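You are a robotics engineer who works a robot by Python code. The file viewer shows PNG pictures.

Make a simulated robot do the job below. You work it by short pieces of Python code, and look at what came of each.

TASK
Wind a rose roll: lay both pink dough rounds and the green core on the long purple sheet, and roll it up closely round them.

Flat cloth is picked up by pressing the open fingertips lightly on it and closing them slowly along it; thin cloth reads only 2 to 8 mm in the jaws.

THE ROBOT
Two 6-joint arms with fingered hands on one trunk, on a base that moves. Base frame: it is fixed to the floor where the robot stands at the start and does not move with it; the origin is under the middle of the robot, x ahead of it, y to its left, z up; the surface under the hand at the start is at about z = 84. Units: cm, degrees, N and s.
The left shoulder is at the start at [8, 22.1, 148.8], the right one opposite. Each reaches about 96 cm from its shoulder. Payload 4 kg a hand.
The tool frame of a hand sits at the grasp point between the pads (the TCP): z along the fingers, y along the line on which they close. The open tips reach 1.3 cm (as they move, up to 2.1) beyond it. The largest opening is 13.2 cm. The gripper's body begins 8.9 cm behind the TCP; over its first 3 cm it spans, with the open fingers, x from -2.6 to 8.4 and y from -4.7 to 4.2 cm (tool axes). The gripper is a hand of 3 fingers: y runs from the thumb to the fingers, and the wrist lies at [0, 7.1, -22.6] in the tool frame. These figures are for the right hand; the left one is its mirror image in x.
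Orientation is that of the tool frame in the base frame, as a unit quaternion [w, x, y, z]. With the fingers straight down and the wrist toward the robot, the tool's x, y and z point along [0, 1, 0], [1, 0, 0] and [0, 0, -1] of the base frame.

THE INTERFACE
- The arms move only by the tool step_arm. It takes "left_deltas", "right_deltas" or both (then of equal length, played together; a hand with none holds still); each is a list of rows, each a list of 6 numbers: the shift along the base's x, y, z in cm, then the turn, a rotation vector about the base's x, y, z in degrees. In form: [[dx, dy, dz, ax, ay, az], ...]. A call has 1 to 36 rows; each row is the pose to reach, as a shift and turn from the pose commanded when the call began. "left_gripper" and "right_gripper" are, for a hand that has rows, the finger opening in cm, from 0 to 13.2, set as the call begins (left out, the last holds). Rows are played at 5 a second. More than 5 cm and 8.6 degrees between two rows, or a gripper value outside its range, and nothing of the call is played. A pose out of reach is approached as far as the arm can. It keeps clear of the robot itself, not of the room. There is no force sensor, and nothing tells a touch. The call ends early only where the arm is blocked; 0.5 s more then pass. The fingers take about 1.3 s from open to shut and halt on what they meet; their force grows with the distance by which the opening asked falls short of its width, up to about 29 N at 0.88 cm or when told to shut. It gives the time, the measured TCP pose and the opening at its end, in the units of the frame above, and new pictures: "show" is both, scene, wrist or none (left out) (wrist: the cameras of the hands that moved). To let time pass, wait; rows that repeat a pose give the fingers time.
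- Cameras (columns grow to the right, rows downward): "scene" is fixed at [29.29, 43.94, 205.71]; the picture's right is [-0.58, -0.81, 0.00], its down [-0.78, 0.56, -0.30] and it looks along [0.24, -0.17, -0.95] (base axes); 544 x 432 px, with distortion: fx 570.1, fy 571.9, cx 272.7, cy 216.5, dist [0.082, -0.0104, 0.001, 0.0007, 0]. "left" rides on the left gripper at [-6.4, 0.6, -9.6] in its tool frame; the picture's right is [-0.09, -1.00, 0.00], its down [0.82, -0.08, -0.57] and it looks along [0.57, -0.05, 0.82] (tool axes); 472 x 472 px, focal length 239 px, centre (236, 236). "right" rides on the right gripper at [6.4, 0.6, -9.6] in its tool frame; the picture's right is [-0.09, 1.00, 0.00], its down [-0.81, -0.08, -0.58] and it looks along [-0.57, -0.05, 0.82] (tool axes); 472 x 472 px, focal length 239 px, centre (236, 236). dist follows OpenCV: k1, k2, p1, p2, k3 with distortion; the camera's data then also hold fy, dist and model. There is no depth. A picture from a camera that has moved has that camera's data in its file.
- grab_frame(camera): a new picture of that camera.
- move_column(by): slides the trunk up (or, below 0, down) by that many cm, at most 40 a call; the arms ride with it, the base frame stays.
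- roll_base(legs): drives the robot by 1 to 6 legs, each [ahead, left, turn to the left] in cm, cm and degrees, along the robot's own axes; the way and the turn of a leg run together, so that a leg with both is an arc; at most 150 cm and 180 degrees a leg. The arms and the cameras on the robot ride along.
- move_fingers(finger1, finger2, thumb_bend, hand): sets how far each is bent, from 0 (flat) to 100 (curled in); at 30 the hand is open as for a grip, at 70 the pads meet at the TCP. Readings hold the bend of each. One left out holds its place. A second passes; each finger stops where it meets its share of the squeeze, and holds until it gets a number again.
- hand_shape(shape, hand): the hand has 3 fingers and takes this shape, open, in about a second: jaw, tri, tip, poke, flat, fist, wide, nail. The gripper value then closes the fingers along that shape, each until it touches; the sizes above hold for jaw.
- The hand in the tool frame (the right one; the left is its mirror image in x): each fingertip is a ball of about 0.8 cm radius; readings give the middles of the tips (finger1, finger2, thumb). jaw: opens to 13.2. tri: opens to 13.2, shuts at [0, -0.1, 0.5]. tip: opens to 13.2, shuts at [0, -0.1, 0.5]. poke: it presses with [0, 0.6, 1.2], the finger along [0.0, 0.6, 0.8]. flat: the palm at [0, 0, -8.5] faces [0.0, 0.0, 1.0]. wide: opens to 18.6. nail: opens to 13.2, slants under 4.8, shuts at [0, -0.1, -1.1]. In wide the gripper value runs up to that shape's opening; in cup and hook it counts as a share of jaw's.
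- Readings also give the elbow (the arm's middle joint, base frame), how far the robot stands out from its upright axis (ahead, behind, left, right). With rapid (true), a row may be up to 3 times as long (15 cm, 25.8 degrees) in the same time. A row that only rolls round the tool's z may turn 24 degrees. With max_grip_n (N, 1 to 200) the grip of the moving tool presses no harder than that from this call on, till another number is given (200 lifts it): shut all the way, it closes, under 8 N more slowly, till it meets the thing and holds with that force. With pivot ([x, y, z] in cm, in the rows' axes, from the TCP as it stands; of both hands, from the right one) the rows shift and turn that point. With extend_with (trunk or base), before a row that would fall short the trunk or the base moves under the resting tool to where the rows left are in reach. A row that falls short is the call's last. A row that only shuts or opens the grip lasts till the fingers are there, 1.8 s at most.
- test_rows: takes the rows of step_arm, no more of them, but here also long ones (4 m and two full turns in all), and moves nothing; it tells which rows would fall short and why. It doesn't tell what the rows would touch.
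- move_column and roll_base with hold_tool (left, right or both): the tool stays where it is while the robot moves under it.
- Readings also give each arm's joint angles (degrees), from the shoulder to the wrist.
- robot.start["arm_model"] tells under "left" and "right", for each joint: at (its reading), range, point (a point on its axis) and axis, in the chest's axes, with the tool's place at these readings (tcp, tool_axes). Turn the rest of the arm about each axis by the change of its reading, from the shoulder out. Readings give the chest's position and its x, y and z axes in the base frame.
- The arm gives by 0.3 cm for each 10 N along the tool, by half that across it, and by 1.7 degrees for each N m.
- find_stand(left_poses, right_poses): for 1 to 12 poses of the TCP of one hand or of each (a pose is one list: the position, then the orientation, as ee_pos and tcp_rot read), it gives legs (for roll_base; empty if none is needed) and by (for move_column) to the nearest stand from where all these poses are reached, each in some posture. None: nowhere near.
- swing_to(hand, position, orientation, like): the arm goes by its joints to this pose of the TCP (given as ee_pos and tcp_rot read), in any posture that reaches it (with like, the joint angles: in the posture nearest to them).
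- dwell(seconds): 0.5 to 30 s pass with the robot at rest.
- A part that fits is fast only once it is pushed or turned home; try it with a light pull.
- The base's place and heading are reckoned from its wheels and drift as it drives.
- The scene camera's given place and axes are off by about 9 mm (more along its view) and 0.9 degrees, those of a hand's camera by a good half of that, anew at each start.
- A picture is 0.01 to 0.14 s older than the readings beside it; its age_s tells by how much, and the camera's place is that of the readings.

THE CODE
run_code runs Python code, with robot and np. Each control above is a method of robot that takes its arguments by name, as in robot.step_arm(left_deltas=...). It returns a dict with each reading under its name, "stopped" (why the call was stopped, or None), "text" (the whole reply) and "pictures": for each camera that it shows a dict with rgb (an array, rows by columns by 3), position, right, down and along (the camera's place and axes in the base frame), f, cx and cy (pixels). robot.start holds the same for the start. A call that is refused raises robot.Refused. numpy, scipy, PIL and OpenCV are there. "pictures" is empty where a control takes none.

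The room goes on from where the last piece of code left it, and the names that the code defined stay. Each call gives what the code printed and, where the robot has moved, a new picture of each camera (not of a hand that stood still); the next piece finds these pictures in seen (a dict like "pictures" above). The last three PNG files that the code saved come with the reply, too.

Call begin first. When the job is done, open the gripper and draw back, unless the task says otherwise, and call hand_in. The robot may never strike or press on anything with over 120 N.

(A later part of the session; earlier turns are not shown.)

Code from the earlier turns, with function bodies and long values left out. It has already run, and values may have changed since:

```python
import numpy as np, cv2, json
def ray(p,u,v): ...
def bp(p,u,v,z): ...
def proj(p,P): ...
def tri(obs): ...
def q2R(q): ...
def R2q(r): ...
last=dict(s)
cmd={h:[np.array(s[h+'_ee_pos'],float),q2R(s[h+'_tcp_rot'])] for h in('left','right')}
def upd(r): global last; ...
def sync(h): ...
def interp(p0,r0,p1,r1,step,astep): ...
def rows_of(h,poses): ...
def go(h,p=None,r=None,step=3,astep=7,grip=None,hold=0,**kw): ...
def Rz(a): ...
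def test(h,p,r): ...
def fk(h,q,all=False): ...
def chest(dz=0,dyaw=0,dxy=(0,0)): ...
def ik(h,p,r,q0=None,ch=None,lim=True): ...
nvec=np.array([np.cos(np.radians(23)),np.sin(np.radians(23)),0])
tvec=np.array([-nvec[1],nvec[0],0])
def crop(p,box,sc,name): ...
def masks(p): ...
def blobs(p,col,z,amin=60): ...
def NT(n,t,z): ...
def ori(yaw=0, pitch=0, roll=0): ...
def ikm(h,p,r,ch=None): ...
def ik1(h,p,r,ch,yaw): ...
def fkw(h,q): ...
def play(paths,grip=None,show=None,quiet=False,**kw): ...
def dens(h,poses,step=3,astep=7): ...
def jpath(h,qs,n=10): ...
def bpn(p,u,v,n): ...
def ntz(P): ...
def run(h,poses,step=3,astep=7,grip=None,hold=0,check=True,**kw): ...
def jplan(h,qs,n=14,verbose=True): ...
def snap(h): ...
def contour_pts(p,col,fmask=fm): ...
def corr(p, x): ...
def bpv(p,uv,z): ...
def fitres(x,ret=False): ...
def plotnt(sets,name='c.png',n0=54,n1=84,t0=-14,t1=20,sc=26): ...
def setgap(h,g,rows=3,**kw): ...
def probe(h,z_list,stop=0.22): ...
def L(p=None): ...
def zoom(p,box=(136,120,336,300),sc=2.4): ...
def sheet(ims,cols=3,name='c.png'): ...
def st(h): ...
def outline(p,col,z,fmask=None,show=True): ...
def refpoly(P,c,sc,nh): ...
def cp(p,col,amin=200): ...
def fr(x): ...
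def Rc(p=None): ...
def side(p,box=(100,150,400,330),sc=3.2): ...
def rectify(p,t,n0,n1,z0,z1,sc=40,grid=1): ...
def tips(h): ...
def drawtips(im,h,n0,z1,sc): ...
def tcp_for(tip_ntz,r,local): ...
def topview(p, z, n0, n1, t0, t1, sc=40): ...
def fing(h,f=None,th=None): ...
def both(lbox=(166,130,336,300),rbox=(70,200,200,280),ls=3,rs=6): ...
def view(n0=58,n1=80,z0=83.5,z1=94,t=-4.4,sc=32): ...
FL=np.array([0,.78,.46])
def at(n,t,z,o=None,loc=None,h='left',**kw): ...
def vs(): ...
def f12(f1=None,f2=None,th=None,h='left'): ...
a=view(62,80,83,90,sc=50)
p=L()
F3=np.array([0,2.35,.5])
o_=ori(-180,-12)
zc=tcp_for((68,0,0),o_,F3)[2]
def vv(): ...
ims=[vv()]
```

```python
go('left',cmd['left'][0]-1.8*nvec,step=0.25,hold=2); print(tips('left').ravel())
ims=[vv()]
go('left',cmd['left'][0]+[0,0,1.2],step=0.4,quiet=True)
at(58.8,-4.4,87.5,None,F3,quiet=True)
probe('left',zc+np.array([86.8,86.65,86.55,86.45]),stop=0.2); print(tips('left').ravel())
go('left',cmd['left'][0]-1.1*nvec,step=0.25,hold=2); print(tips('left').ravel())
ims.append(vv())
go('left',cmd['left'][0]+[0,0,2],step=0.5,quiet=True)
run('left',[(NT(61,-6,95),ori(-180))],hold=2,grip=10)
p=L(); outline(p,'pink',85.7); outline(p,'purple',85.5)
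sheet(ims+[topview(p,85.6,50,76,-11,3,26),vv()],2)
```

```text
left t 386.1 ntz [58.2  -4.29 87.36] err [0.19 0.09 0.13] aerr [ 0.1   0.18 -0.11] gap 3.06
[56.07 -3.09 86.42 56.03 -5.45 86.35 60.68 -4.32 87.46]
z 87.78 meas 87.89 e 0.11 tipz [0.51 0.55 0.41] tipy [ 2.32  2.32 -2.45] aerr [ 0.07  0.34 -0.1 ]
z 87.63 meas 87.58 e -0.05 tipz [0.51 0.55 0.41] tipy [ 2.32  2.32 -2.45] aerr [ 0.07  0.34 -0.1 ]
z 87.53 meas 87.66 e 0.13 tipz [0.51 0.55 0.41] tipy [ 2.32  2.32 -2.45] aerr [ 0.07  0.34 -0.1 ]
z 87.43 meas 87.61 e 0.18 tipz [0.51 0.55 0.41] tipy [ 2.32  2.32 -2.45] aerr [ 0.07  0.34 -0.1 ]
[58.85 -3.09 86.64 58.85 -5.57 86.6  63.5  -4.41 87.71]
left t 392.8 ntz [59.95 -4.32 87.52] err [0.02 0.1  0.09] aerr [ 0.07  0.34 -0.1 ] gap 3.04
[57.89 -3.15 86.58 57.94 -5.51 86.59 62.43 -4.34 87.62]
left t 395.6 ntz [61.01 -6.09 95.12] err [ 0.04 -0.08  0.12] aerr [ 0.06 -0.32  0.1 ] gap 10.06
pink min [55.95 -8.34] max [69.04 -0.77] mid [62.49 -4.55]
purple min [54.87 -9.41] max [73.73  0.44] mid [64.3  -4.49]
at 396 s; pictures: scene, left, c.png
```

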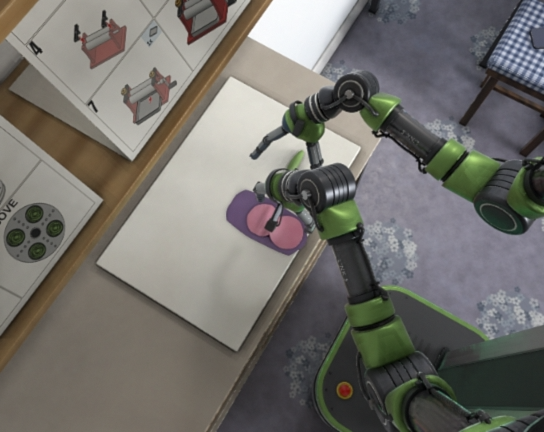

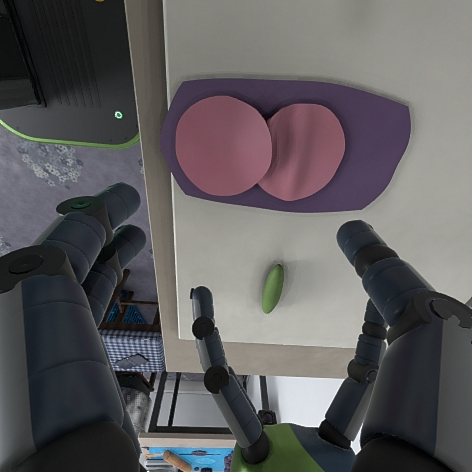

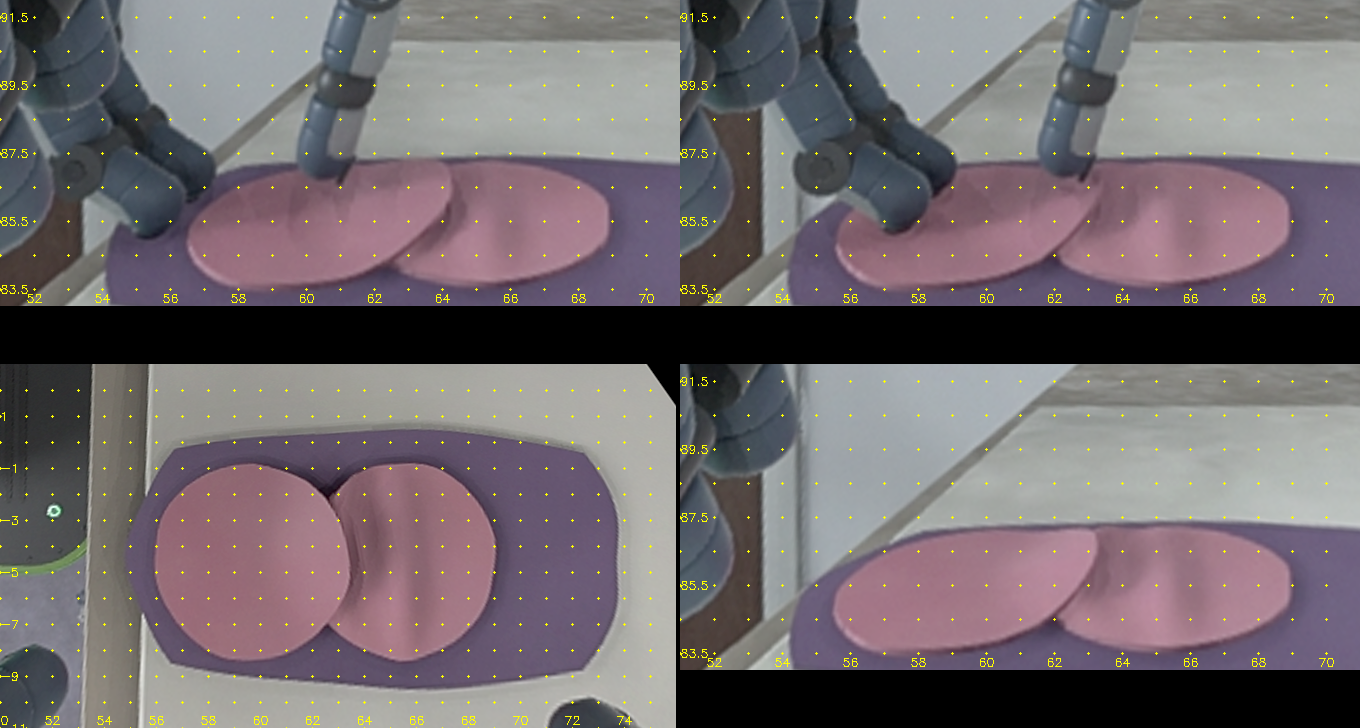

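```python
o_=ori(-180,-12)
at(71.6,-4.5,90,o_,F3,quiet=True,grip=3,hold=3); at(71.6,-4.5,87,None,F3,step=.6,quiet=True)
probe('left',zc+np.array([86.55,86.4,86.3,86.2]),stop=0.22); print(tips('left').ravel())
def vw(): return view(52,76,83,90,sc=40)
ims=[vw()]
go('left',cmd['left'][0]-1.6*nvec,step=0.2,hold=2); print(tips('left').ravel())
ims.append(vw()); sheet(ims,1)
```

```text
z 87.53 meas 87.56 e 0.03 tipz [0.48 0.67 0.34] tipy [ 2.24  2.34 -2.39] aerr [-0.04  0.4   0.05]
z 87.38 meas 87.49 e 0.11 tipz [0.48 0.67 0.34] tipy [ 2.24  2.34 -2.39] aerr [-0.04  0.4   0.05]
z 87.28 meas 87.37 e 0.09 tipz [0.48 0.52 0.34] tipy [ 2.24  2.28 -2.39] aerr [-0.04  0.4   0.05]
z 87.18 meas 87.33 e 0.15 tipz [0.45 0.52 0.34] tipy [ 2.14  2.28 -2.39] aerr [-0.07  0.56  0.05]
[71.85 -3.21 86.47 71.72 -5.64 86.36 76.26 -4.48 87.47]
left t 403.9 ntz [72.37 -4.55 87.32] err [0.18 0.02 0.14] aerr [-0.03  0.39 -0.02] gap 2.9
[70.36 -3.33 86.45 70.27 -5.76 86.3  74.78 -4.61 87.47]
at 404 s; pictures: scene, left, c.png
```

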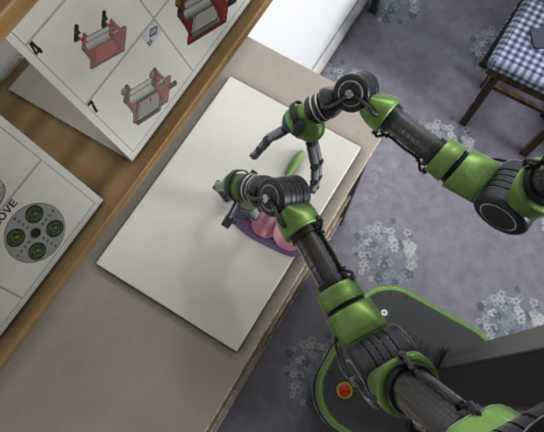

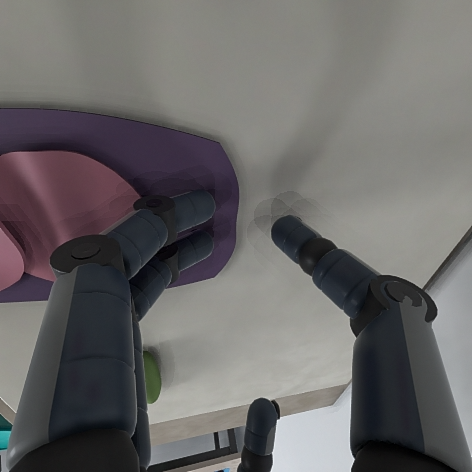

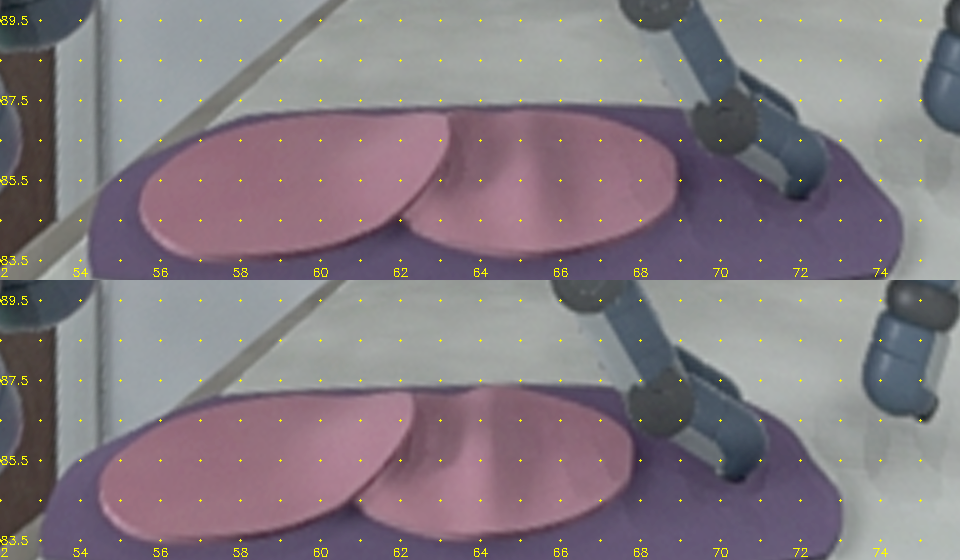

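```python
go('left',cmd['left'][0]+[0,0,3],step=0.5,quiet=True)
run('right',[(NT(66,-18,97),ori(180,0,-40)),(NT(64,-34,103),ori(180,0,-35))])
run('left',[(NT(66,-8,95),ori(-180))],hold=2,grip=8)
p1=L(); outline(p1,'purple',85.5); outline(p1,'pink',85.7)
run('left',[(NT(66.5,-19.5,94),ori(-180))],hold=2)
p2=L(); print(last['left_joint angles'])
for p in(p1,p2):
    for c in cp(p,'green',100):
        P=ntz(bpv(p,c,86.15))
        if abs(P[:,0].mean()-66)<4 and abs(P[:,1].mean()+19)<4: print(cv2.minAreaRect(P[:,:2].astype(np.float32)))
sheet([topview(p2,86.15,60,73,-26,-13,50)],1)
```

```text
right t 408.0 ntz [ 64.05 -34.05 102.92] err [ 0.06 -0.03 -0.08] aerr [0.24 0.28 0.17] gap 13.21
left t 409.4 ntz [66.11 -8.21 94.92] err [ 0.18 -0.15 -0.08] aerr [ 0.1  -0.06  0.1 ] gap 7.91
purple min [54.31 -9.41] max [72.58  0.45] mid [63.44 -4.48]
pink min [55.19 -8.3 ] max [67.97 -0.76] mid [61.58 -4.53]
left t 410.9 ntz [ 66.51 -19.6   93.87] err [ 0.05 -0.09 -0.13] aerr [ 0.1  -0.06  0.1 ] gap 7.91
[-46.5, 30.7, 0.0, 62.6, -30.9, -66.7, -127.5]
((66.05025482177734, -19.15365219116211), (1.7479848861694336, 7.506163120269775), 0.8965528011322021)
((65.98602294921875, -19.271081924438477), (1.8690364360809326, 7.510558128356934), 0.0958525687456131)
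at 411 s; pictures: scene, right, left, c.png
```

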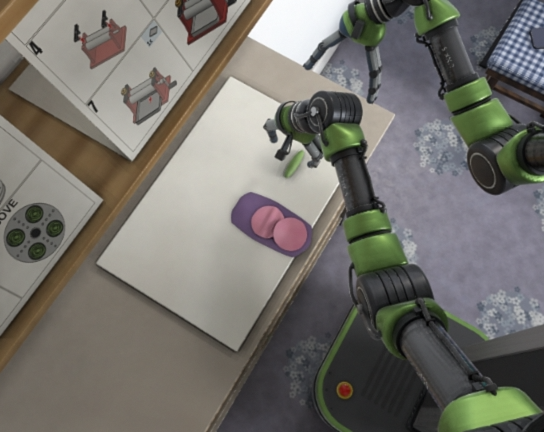

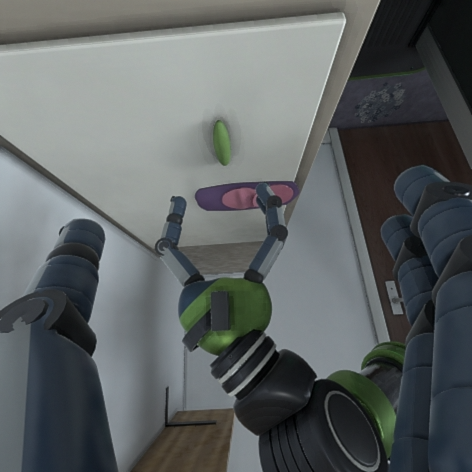

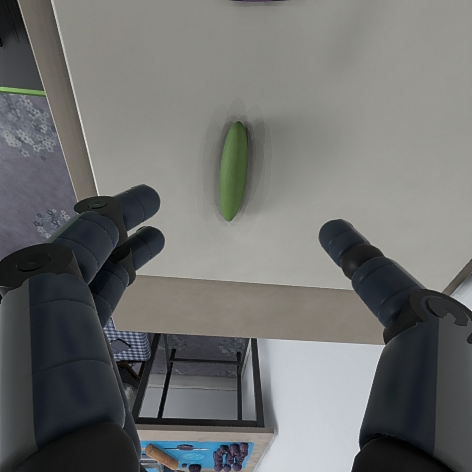

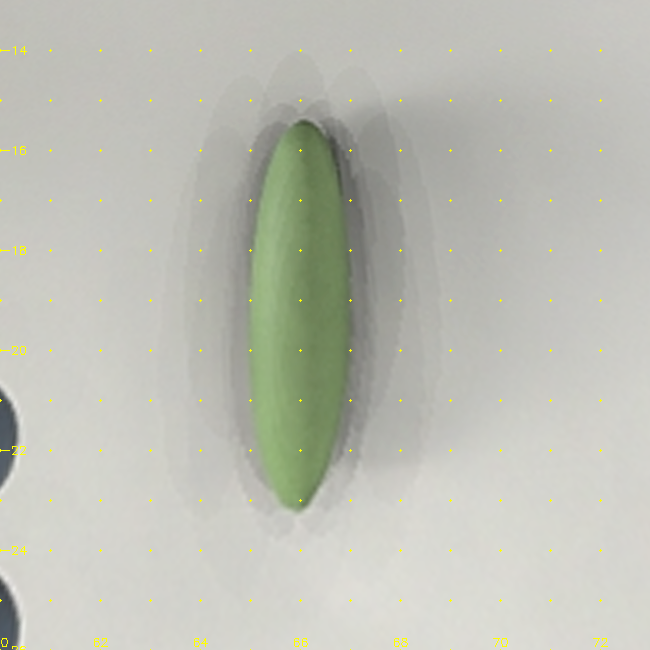

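```python
run('left',[(NT(66.0,-19.25,89.5),ori(-180))],hold=2,grip=3.4)
go('left',NT(65.95,-19.2,86.98),step=0.5,hold=2)
a=zoom(L())
setgap('left',0,8,max_grip_n=3); st('left')
b=zoom(L())
go('left',NT(65.95,-19.2,90),step=0.5,hold=2); st('left')
sheet([a,b,zoom(L())],3)
```

```text
left t 412.2 ntz [ 65.98 -19.26  89.53] err [-0.01 -0.02  0.03] aerr [ 0.1  -0.06  0.1 ] gap 3.17
left t 414.1 ntz [ 66.02 -19.22  86.89] err [ 0.07  0.   -0.09] aerr [ 0.1  -0.06  0.1 ] gap 3.44
left ntz [ 66.01 -19.21  86.94] cmd [ 65.95 -19.2   86.98] gap 0.02 [[-1.12, 0.58, 0.46], [1.17, 0.61, 0.66], [0.01, -1.06, 0.53]]
left t 418.4 ntz [ 66.05 -19.12  89.99] err [ 0.06  0.11 -0.01] aerr [ 0.1  -0.06  0.1 ] gap 0.02
left ntz [ 66.05 -19.12  89.99] cmd [ 65.95 -19.2   90.  ] gap 0.02 [[-1.21, 0.44, 0.55], [1.21, 0.47, 0.65], [-0.02, -0.96, 0.46]]
at 418 s; pictures: scene, left, c.png
```

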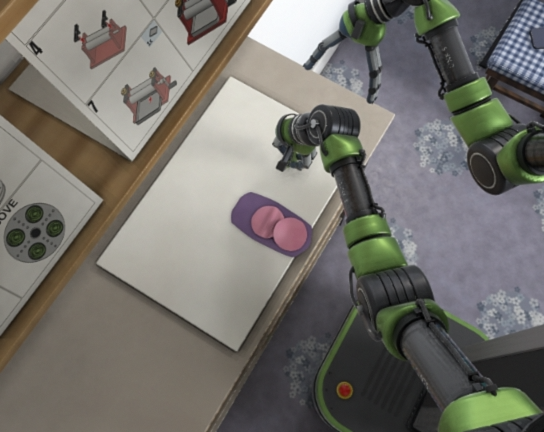

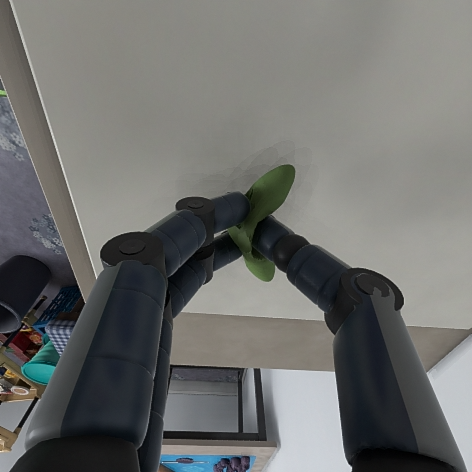

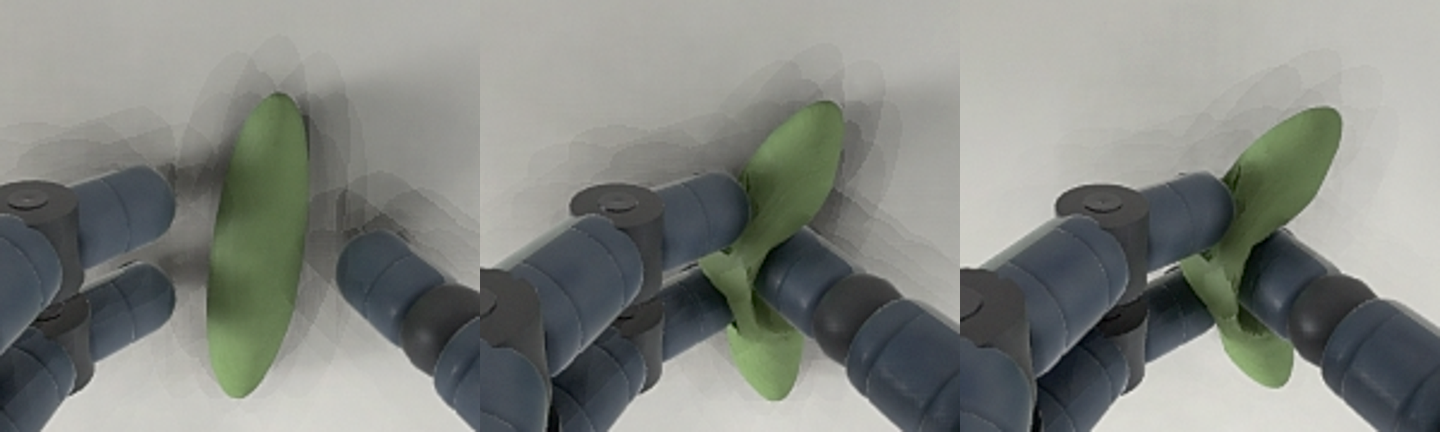

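```python
go('left',NT(65.95,-19.2,87.1),step=0.8,hold=1,quiet=True)
ims=[]
for g in(0.8,1.6,3.4):
    setgap('left',g,4,max_grip_n=12); st('left'); ims.append(zoom(L()))
go('left',NT(66.3,-19.3,93),step=1,hold=2,quiet=True,grip=6)
p=L(); pr=Rc()
sheet(ims+[topview(p,86.15,61,72,-24,-14,42),side(pr,(210,280,290,370),5)],3)
```

```text
left ntz [ 66.05 -19.17  87.16] cmd [ 65.95 -19.2   87.1 ] gap 0.83 [[-1.19, 1.28, 0.53], [1.14, 1.2, 0.51], [-0.05, -1.34, 0.43]]
left ntz [ 66.06 -19.18  87.16] cmd [ 65.95 -19.2   87.1 ] gap 1.55 [[-1.17, 1.61, 0.52], [1.17, 1.54, 0.51], [0.07, -1.75, 0.42]]
left ntz [ 66.06 -19.18  87.16] cmd [ 65.95 -19.2   87.1 ] gap 3.32 [[-1.26, 2.52, 0.46], [1.16, 2.55, 0.53], [0.01, -2.57, 0.38]]
at 426 s; pictures: scene, left, c.png
```

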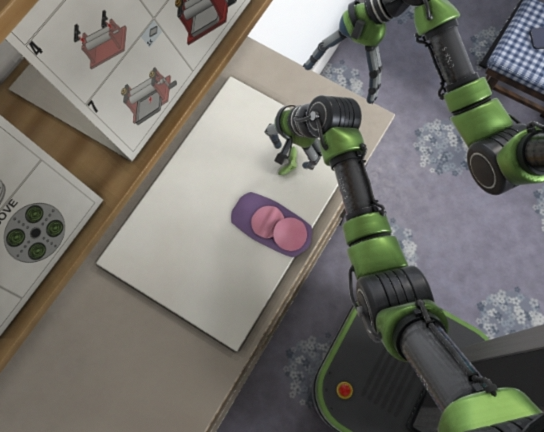

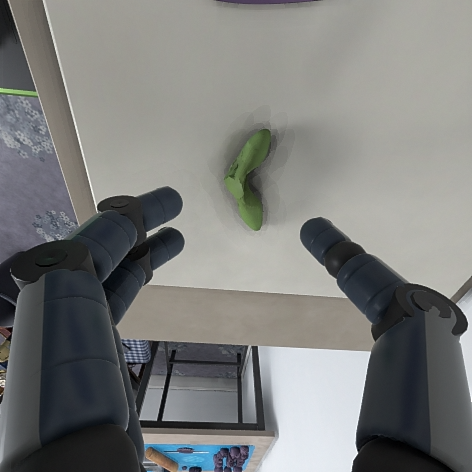

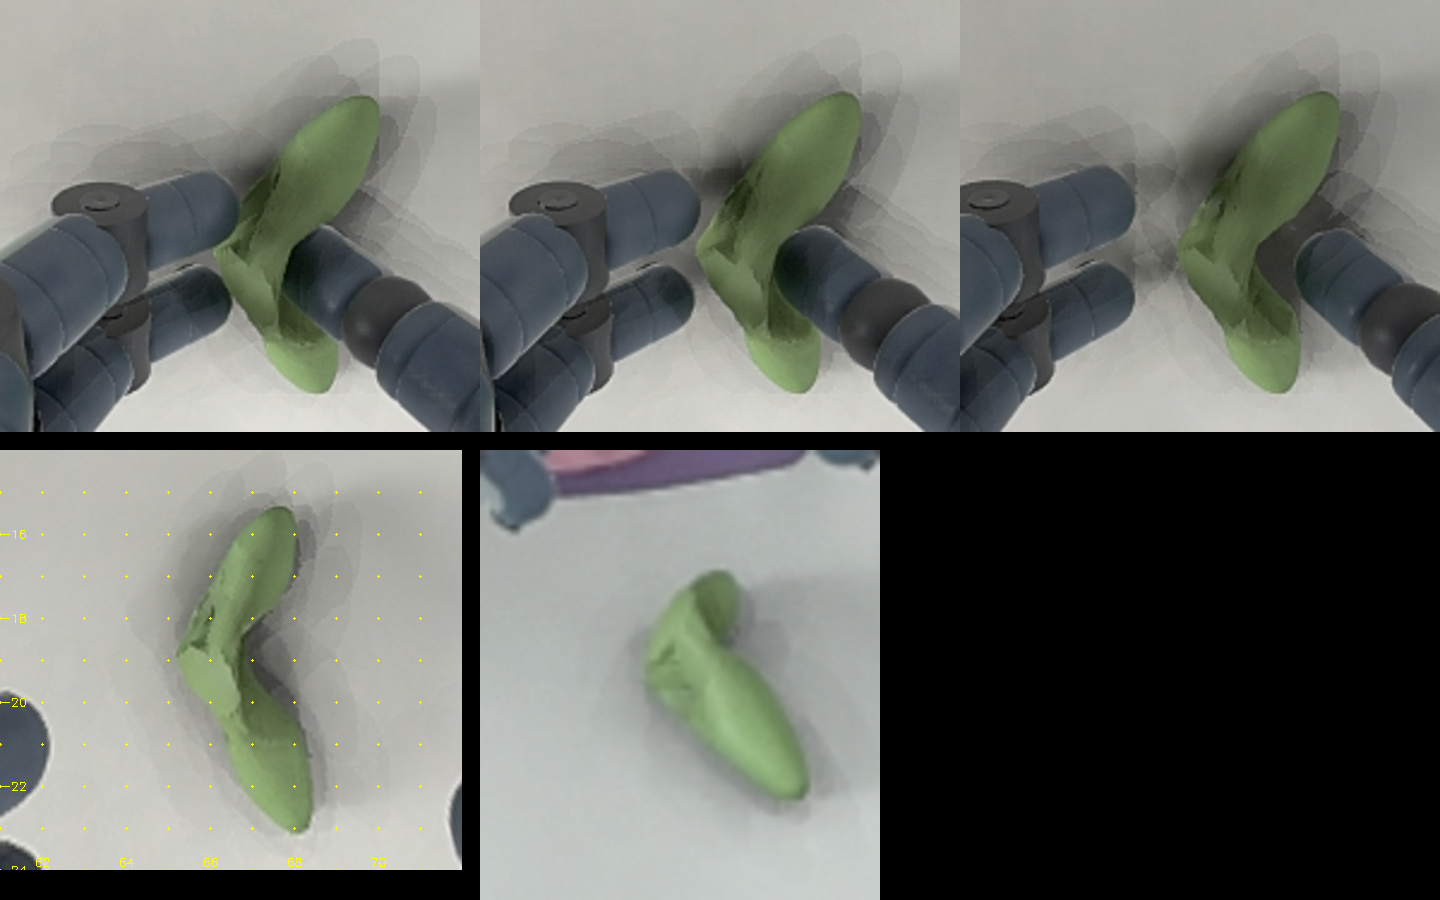

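```python
CV=[p]
run('left',[(NT(62,-21,90.5),ori(-165,-45,0))],hold=2,grip=10); CV.append(L())
run('right',[(NT(67,-22,92),ori(180,0,-42))][:0]+[(NT(64,-34,103),ori(180,0,-35))],hold=0)
def zoomat(p,P,half=45,sc=5,rot=False):
    u,v=proj(p,P)[0]; im=zoom(p,(int(u-half),int(v-half),int(u+half),int(v+half)),sc)
    return np.ascontiguousarray(np.rot90(im,2)) if rot else im
C0=NT(66.8,-19.2,86.3)
run('left',[(NT(61,-21,90),ori(-130,-25,25))],hold=2); CV.append(L())
sheet([zoomat(q,C0,70,3.4) for q in CV],3)
```

```text
left t 427.9 ntz [ 62.02 -21.17  90.68] err [ 0.08 -0.14  0.18] aerr [ 0.04  0.28 -0.16] gap 10.01
right t 428.8 ntz [ 64.03 -34.03 102.92] err [ 0.04 -0.02 -0.08] aerr [0.24 0.28 0.17] gap 13.21
left t 430.6 ntz [ 61.12 -21.11  89.84] err [ 0.15 -0.05 -0.16] aerr [ 0.1   0.17 -0.15] gap 10.14
at 431 s; pictures: scene, left, c.png
```

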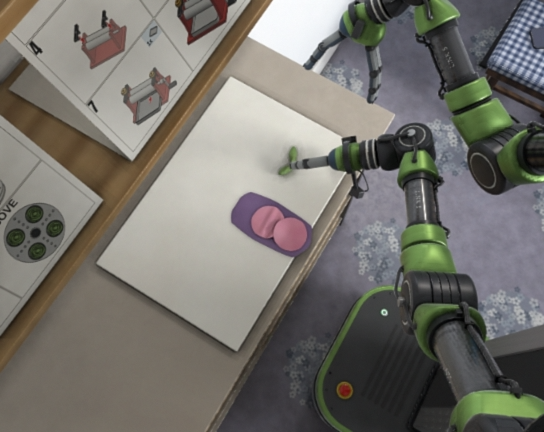

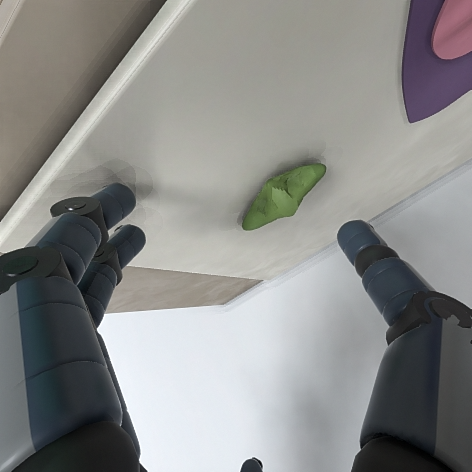

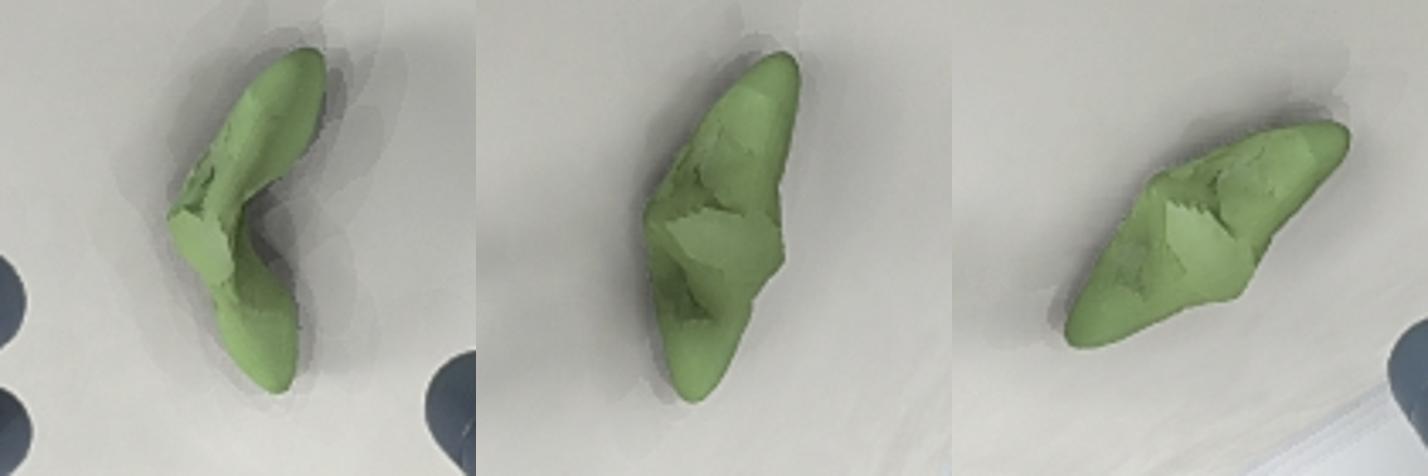

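```python
run('left',[(NT(62,-15,97),ori(-165,-15,0)),(NT(66,-2,96),ori(-180,0,10))],hold=1)
for dz in(0,3,6,9):
    for z in(87,92,98):
        q,e=ik('right',NT(66.4,-19.2,z),ori(0,0),q0=[0,30,0,60,0,-90,0],ch=chest(dz),lim=False); print(dz,z,q.round(0),round(e,2))
print(last['right_joint angles'],last['chest position'])
```

```text
left t 433.6 ntz [66.16 -2.07 96.05] err [0.18 0.   0.05] aerr [ 0.06  0.05 -0.16] gap 10.11
0 87 [  -4.   26.    0.   58.    2. -124.    4.] 0.0
0 92 [  -4.   25.    0.   68.    3. -133.    4.] 0.0
0 98 [  -4.   25.    0.   78.    3. -143.    5.] 0.0
3 87 [  -4.   28.    0.   50.    2. -118.    4.] 0.0
3 92 [  -4.   26.    0.   62.    3. -128.    4.] 0.0
3 98 [  -4.   25.    0.   73.    3. -138.    5.] 0.0
6 87 [  -4.   31.    0.   39.    2. -110.    3.] 0.0
6 92 [  -4.   27.    0.   55.    2. -122.    4.] 0.0
6 98 [  -4.   25.    0.   68.    3. -133.    4.] 0.0
9 87 [ -4.  42.   0.  12.   2. -94.   3.] 0.03
9 92 [  -4.   29.    0.   46.    2. -115.    3.] 0.0
9 98 [  -4.   26.    0.   62.    3. -128.    4.] 0.0
[33.8, 11.3, 0.0, 100.0, -133.3, 88.0, -12.7] [11.55, 4.81, 148.68]
at 434 s; pictures: scene, left
```

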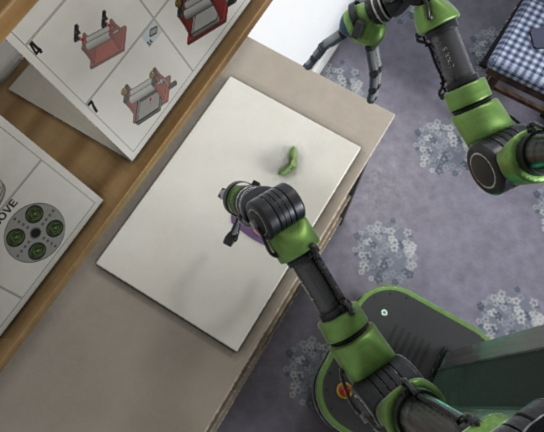

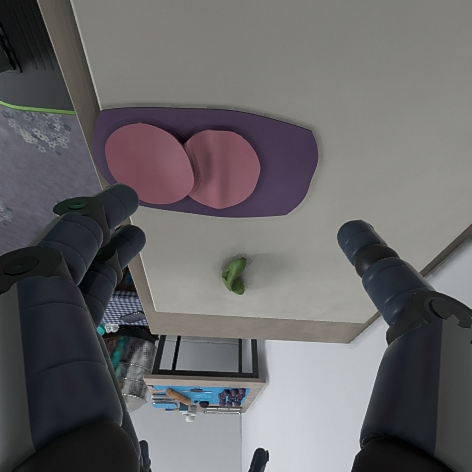

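```python
run('left',[(NT(66,6,95),ori(-178,0,0))],hold=0)
r=upd(robot.move_column(by=7)); sync('left'); sync('right'); print(r['chest position'])
tp,tr=NT(66,-30,104),ori(0,35)
sol=ikm('right',tp,tr); print(sol)
q1=[q for q in sol if q[5]<0][0]
pp=jplan('right',[q1],n=20); print([np.round(ntz(p)).tolist() for p,_ in pp[::3]])
r=upd(robot.swing_to(hand='right',position=list(map(float,tp)),orientation=list(map(float,R2q(tr))),like=list(map(float,q1))))
print(r['stopped'],r['right_joint angles'],ntz(r['right_ee_pos'])); cmd['right']=[tp,tr]
run('right',[(NT(66.5,-19.2,93),ori(0,14))],grip=5,hold=2); print(last['right_joint angles'])
pr=Rc(); sheet([topview(pr,86.3,61,72,-24,-14,42)],1)
```

```text
left t 434.7 ntz [66.01  6.13 94.9 ] err [-0.04  0.13 -0.1 ] aerr [-0.16 -0.04  0.07] gap 10.11
[11.62, 4.69, 155.65]
[array([  10.71,    3.73,    0.  ,  106.03,   -1.16, -114.74,  -11.48])]
min z 98.2 max z 137.7 max n 85.4 t range -48.369008039496144 -29.997220091441434
[[68.0, -33.0, 112.0], [77.0, -31.0, 123.0], [81.0, -35.0, 133.0], [81.0, -43.0, 135.0], [79.0, -48.0, 128.0], [76.0, -45.0, 116.0], [69.0, -34.0, 106.0]]
None [11.0, 3.3, 0.0, 106.7, -1.1, -114.7, -11.7] [ 66.06 -29.97 103.98]
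Traceback (most recent call last):
  File "code84", line 10, in <module>
    run('right',[(NT(66.5,-19.2,93),ori(0,14))],grip=5,hold=2); print(last['right_joint angles'])
    ~~~^^^^^^^^^^^^^^^^^^^^^^^^^^^^^^^^^^^^^^^^^^^^^^^^^^^^^^^
  File "code17", line 7, in run
    if 'every row is in reach' not in tx: raise RuntimeError(tx)
                                          ^^^^^^^^^^^^^^^^^^^^^^
RuntimeError: right hand would fall short: row 2, 3, 4, 5 (row 2: joint 5 at its end (1 is at the shoulder); short by 1.6 cm and 3.0 degrees; no clear posture reaches the last pose from here; it does with the base 0.0 cm ahead and 10.0 to the left; it does with the tool turned by [13.0, 6.0, 4.0] degrees about the base axes; with extend_with the robot looks for a place from which the rows are in reach)
right fingertips at the last pose, as now bent (base frame): [[75.0, 12.3, 94.3], [75.9, 10.1, 94.3], [62.1, 5.5, 90.8]]
at 441 s; pictures: scene, right, left
```

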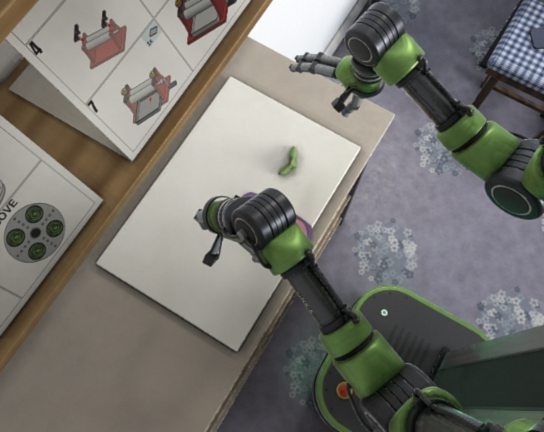

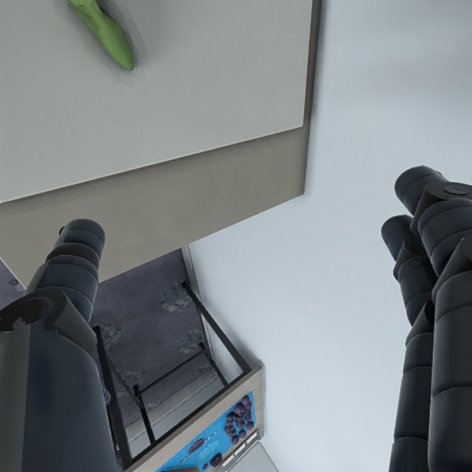

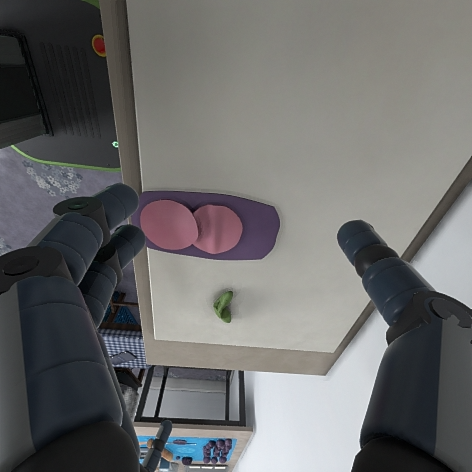

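```python
run('right',[(NT(66.5,-22,97),ori(0,30)),(NT(66.5,-19.2,92),ori(0,16))],grip=5,hold=2); print(last['right_joint angles'])
pr=Rc(); sheet([topview(pr,86.3,61,72,-24,-14,42)],1)
print(test('right',NT(66.4,-19.2,87.1),ori(0,0)))
```

```text
right t 443.2 ntz [ 66.53 -19.33  92.22] err [ 0.08 -0.11  0.22] aerr [-0.08  0.31 -0.02] gap 4.95
[-3.9, 14.1, 0.0, 75.0, 1.7, -113.1, 4.0]
every row is in reach
right fingertips at the last pose, as now bent (base frame): [[71.1, 10.6, 86.6], [72.0, 8.4, 86.6], [65.5, 6.9, 86.7]]
at 443 s; pictures: scene, right, c.png
```

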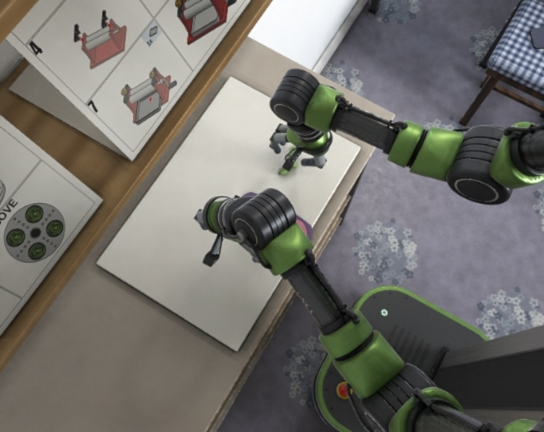

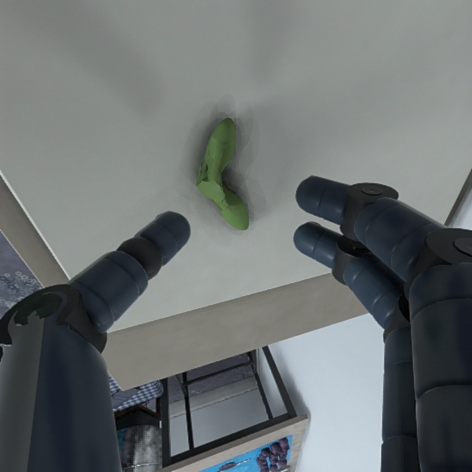

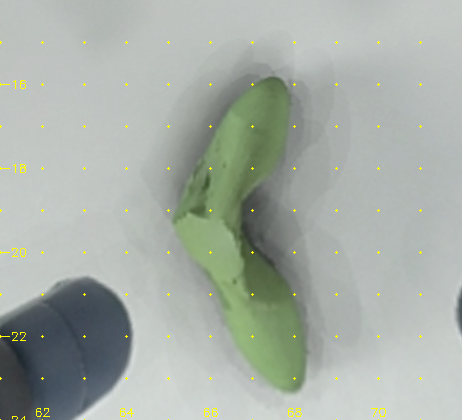

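```python
run('right',[(NT(66.35,-19.3,89.5),ori(0,7)),(NT(66.35,-19.3,87.15),ori(0,0))],step=0.8,astep=3,grip=3.8,hold=2)
def rz(): return zoom(Rc(),(166,130,316,300),3)
ims=[rz()]
for g in(2.4,2.0,1.6):
    setgap('right',g,4); st('right'); ims.append(rz())
sheet(ims,4)
```

```text
right t 445.2 ntz [ 66.35 -19.19  87.  ] err [-0.05  0.1  -0.15] aerr [-0.25  0.03 -0.16] gap 3.89
right ntz [ 66.37 -19.19  87.02] cmd [ 66.35 -19.3   87.15] gap 1.9 [[1.21, 1.6, 0.45], [-1.25, 1.74, 0.49], [-0.04, -1.76, 0.35]]
right ntz [ 66.37 -19.19  87.01] cmd [ 66.35 -19.3   87.15] gap 2.16 [[1.19, 1.72, 0.46], [-1.25, 1.74, 0.49], [0.02, -1.97, 0.39]]
right ntz [ 66.37 -19.19  87.01] cmd [ 66.35 -19.3   87.15] gap 1.29 [[1.28, 1.39, 0.52], [-1.19, 1.35, 0.49], [-0.06, -1.37, 0.28]]
at 450 s; pictures: scene, right, c.png
```

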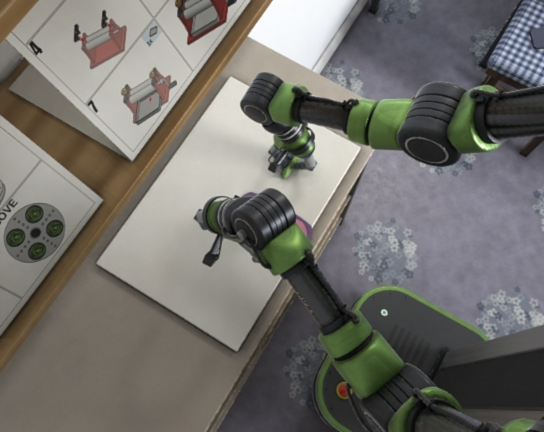

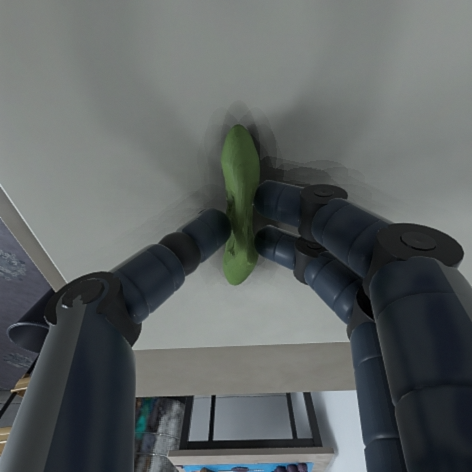

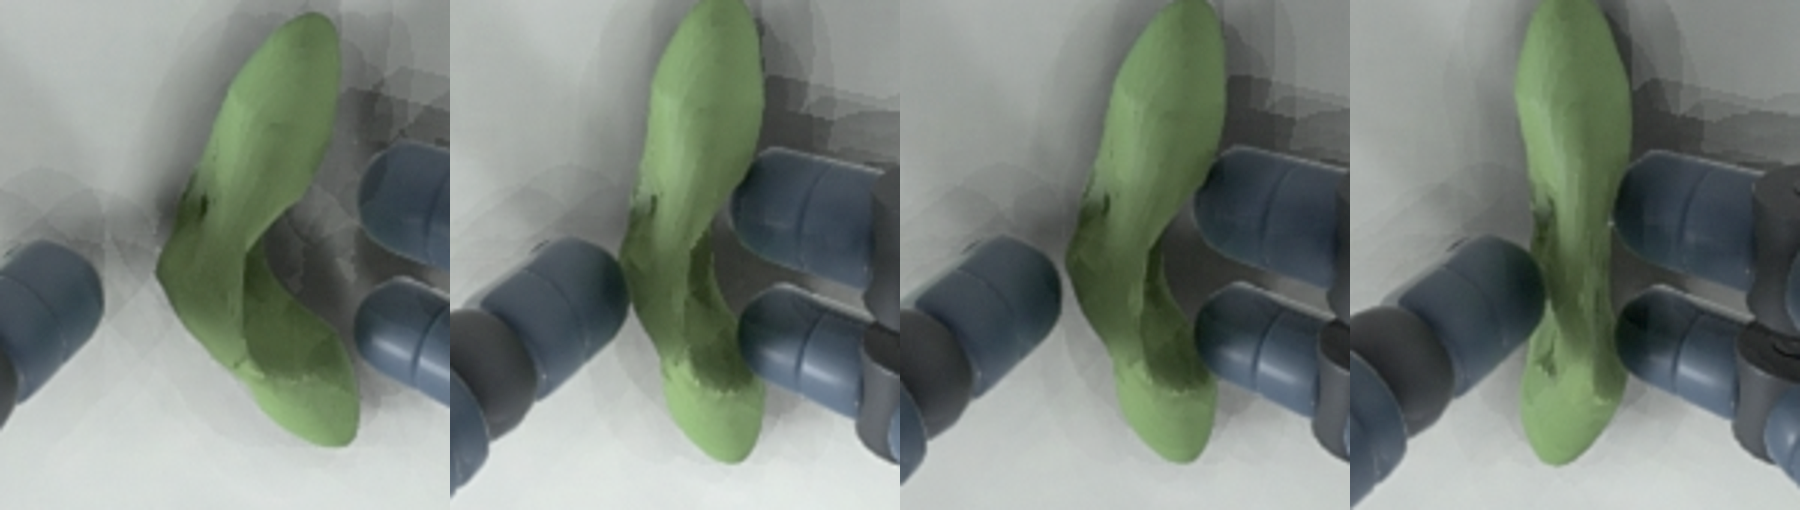

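```python
setgap('right',3.5,5); a=rz()
run('right',[(NT(66.35,-19.3,89.5),ori(0,7)),(NT(66.5,-19.2,92),ori(0,16))],step=1,astep=4,hold=2)
pr=Rc(); pl=L()
sheet([a,topview(pr,86.3,61,72,-24,-14,48),zoomat(pl,NT(66.4,-19.2,86.3),30,8)],3)
```

```text
right t 453.4 ntz [ 66.5  -19.28  92.04] err [ 0.03 -0.07  0.04] aerr [-0.11  0.06 -0.04] gap 3.45
at 453 s; pictures: scene, right, c.png
```

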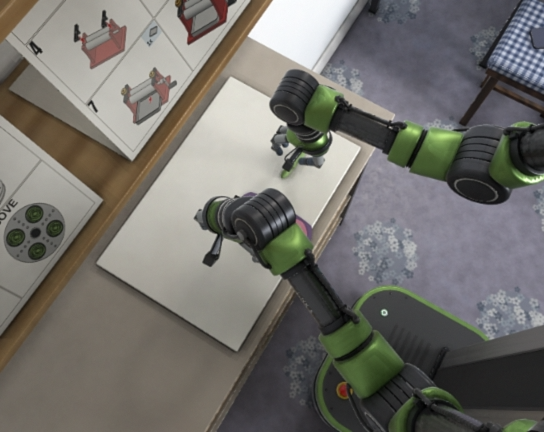

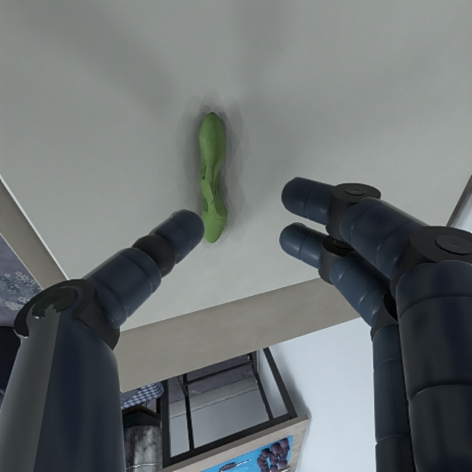

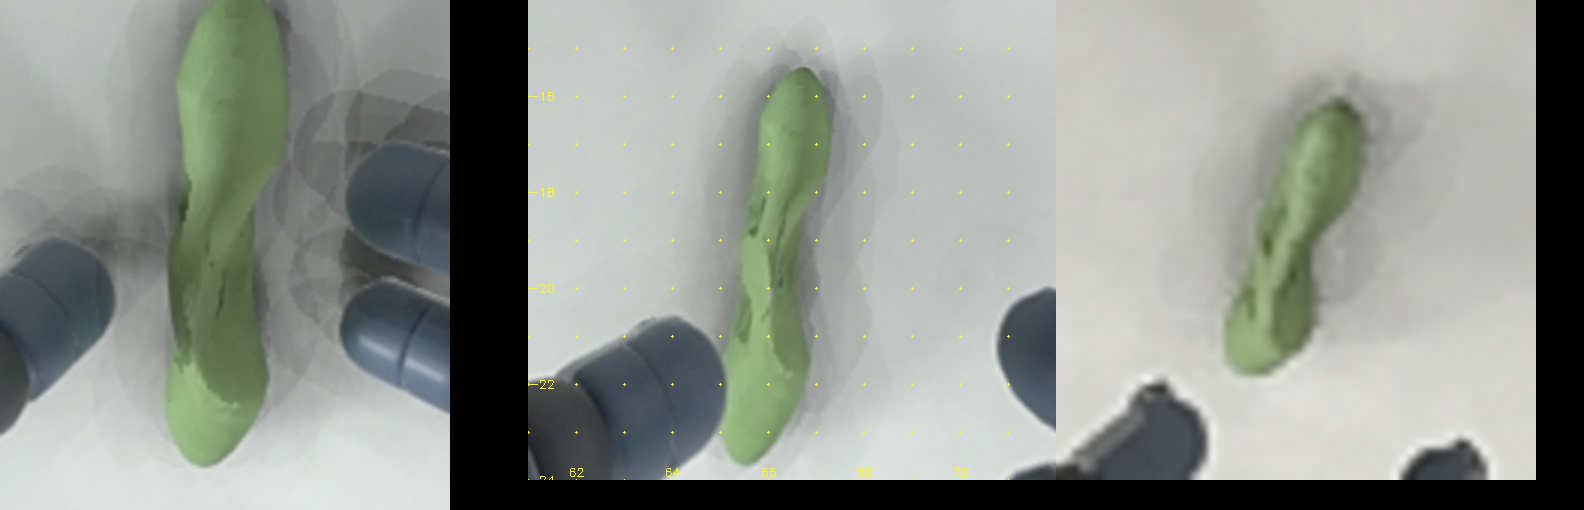

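```python
run('right',[(NT(66.5,-22,97),ori(0,30)),(NT(58,-34,108),ori(0,58))])
r=upd(robot.move_column(by=-7)); sync('left'); sync('right'); print(r['chest position'],ntz(r['right_ee_pos']),ntz(r['left_ee_pos']))
tp,tr=NT(54,-34,102),ori(180,0,-35)
sol=ikm('right',tp,tr); print(sol)
q1=[q for q in sol if q[5]>0][0]
r=upd(robot.swing_to(hand='right',position=list(map(float,tp)),orientation=list(map(float,R2q(tr))),like=list(map(float,q1))))
print(r['stopped'],r['right_joint angles'],ntz(r['right_ee_pos'])); cmd['right']=[tp,tr]
```

```text
right t 455.8 ntz [ 57.98 -34.08 107.97] err [ 0.02 -0.09 -0.03] aerr [ 0.06 -0.07 -0.04] gap 3.45
[11.47, 4.84, 148.62] [ 58.   -34.07 101.1 ] [66.08  5.89 95.02]
[array([ 42.04,  -0.36,   0.  , 112.42,  49.31, -94.08, 162.74]), array([  42.05,   -0.35,    0.  ,  112.39, -130.68,   94.09,  -17.28])]
None [42.5, -0.8, 0.0, 113.1, -130.4, 94.4, -17.5] [ 54.01 -34.12 101.94]
at 462 s; pictures: scene, right, left
```

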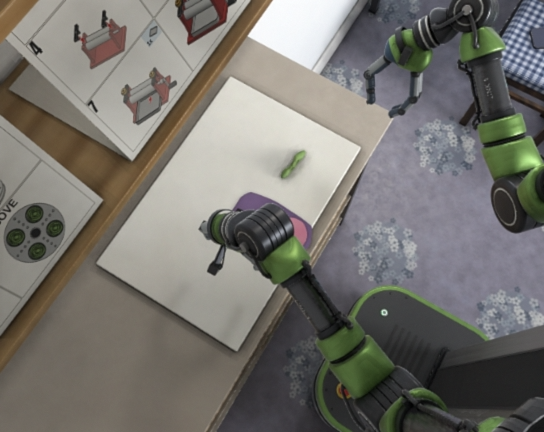

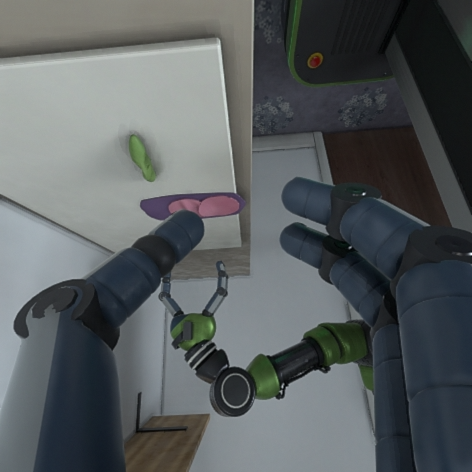

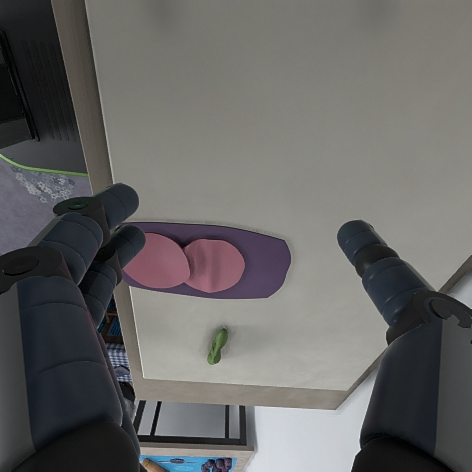

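```python
run('right',[(NT(64.5,-28,90.5),ori(180,0,-42))],grip=13.2,hold=2)
run('left',[(NT(62,-15,97),ori(-165,-15,0)),(NT(61,-19,90.5),ori(-130,-25,25))],hold=2)
pl=L(); pr=Rc()
def rect_n(p,n,t0,t1,z0,z1,sc=60,slope=0):
    T,Z=np.meshgrid(np.arange(t1,t0,-1/sc),np.arange(z1,z0,-1/sc))
    P=(n+slope*(T-(t0+t1)/2))[...,None]*nvec+T[...,None]*tvec+Z[...,None]*np.array([0,0,1.])
    uv=proj(p,P.reshape(-1,3)).reshape(T.shape+(2,)).astype(np.float32)
    im=cv2.remap(p['rgb'],uv[...,0],uv[...,1],cv2.INTER_CUBIC); im=np.clip(255*(im/255.)**0.75*1.15,0,255).astype(np.uint8)
    for t in np.arange(np.ceil(t0),t1):
        for z in np.arange(np.ceil(z0-.5)+.5,z1): cv2.circle(im,(int((t1-t)*sc),int((z1-z)*sc)),1,(255,255,0),-1)
        cv2.putText(im,'%d'%t,(int((t1-t)*sc)-8,im.shape[0]-4),0,.4,(255,255,0))
    for z in np.arange(np.ceil(z0-.5)+.5,z1): cv2.putText(im,'%.1f'%z,(0,int((z1-z)*sc)+4),0,.4,(255,255,0))
    return im
sheet([rect_n(pl,66.15,-25,-14,84,90,slope=.14),rectify(pr,-19.5,62,71,83.5,90,60)],2)
```

```text
right t 463.9 ntz [ 64.46 -27.99  90.38] err [-0.04 -0.01 -0.12] aerr [ 0.16  0.25 -0.11] gap 13.14
left t 467.3 ntz [ 60.91 -19.02  90.47] err [-0.07 -0.06 -0.03] aerr [ 0.34  0.01 -0.25] gap 10.11
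at 467 s; pictures: scene, right, left, c.png
```

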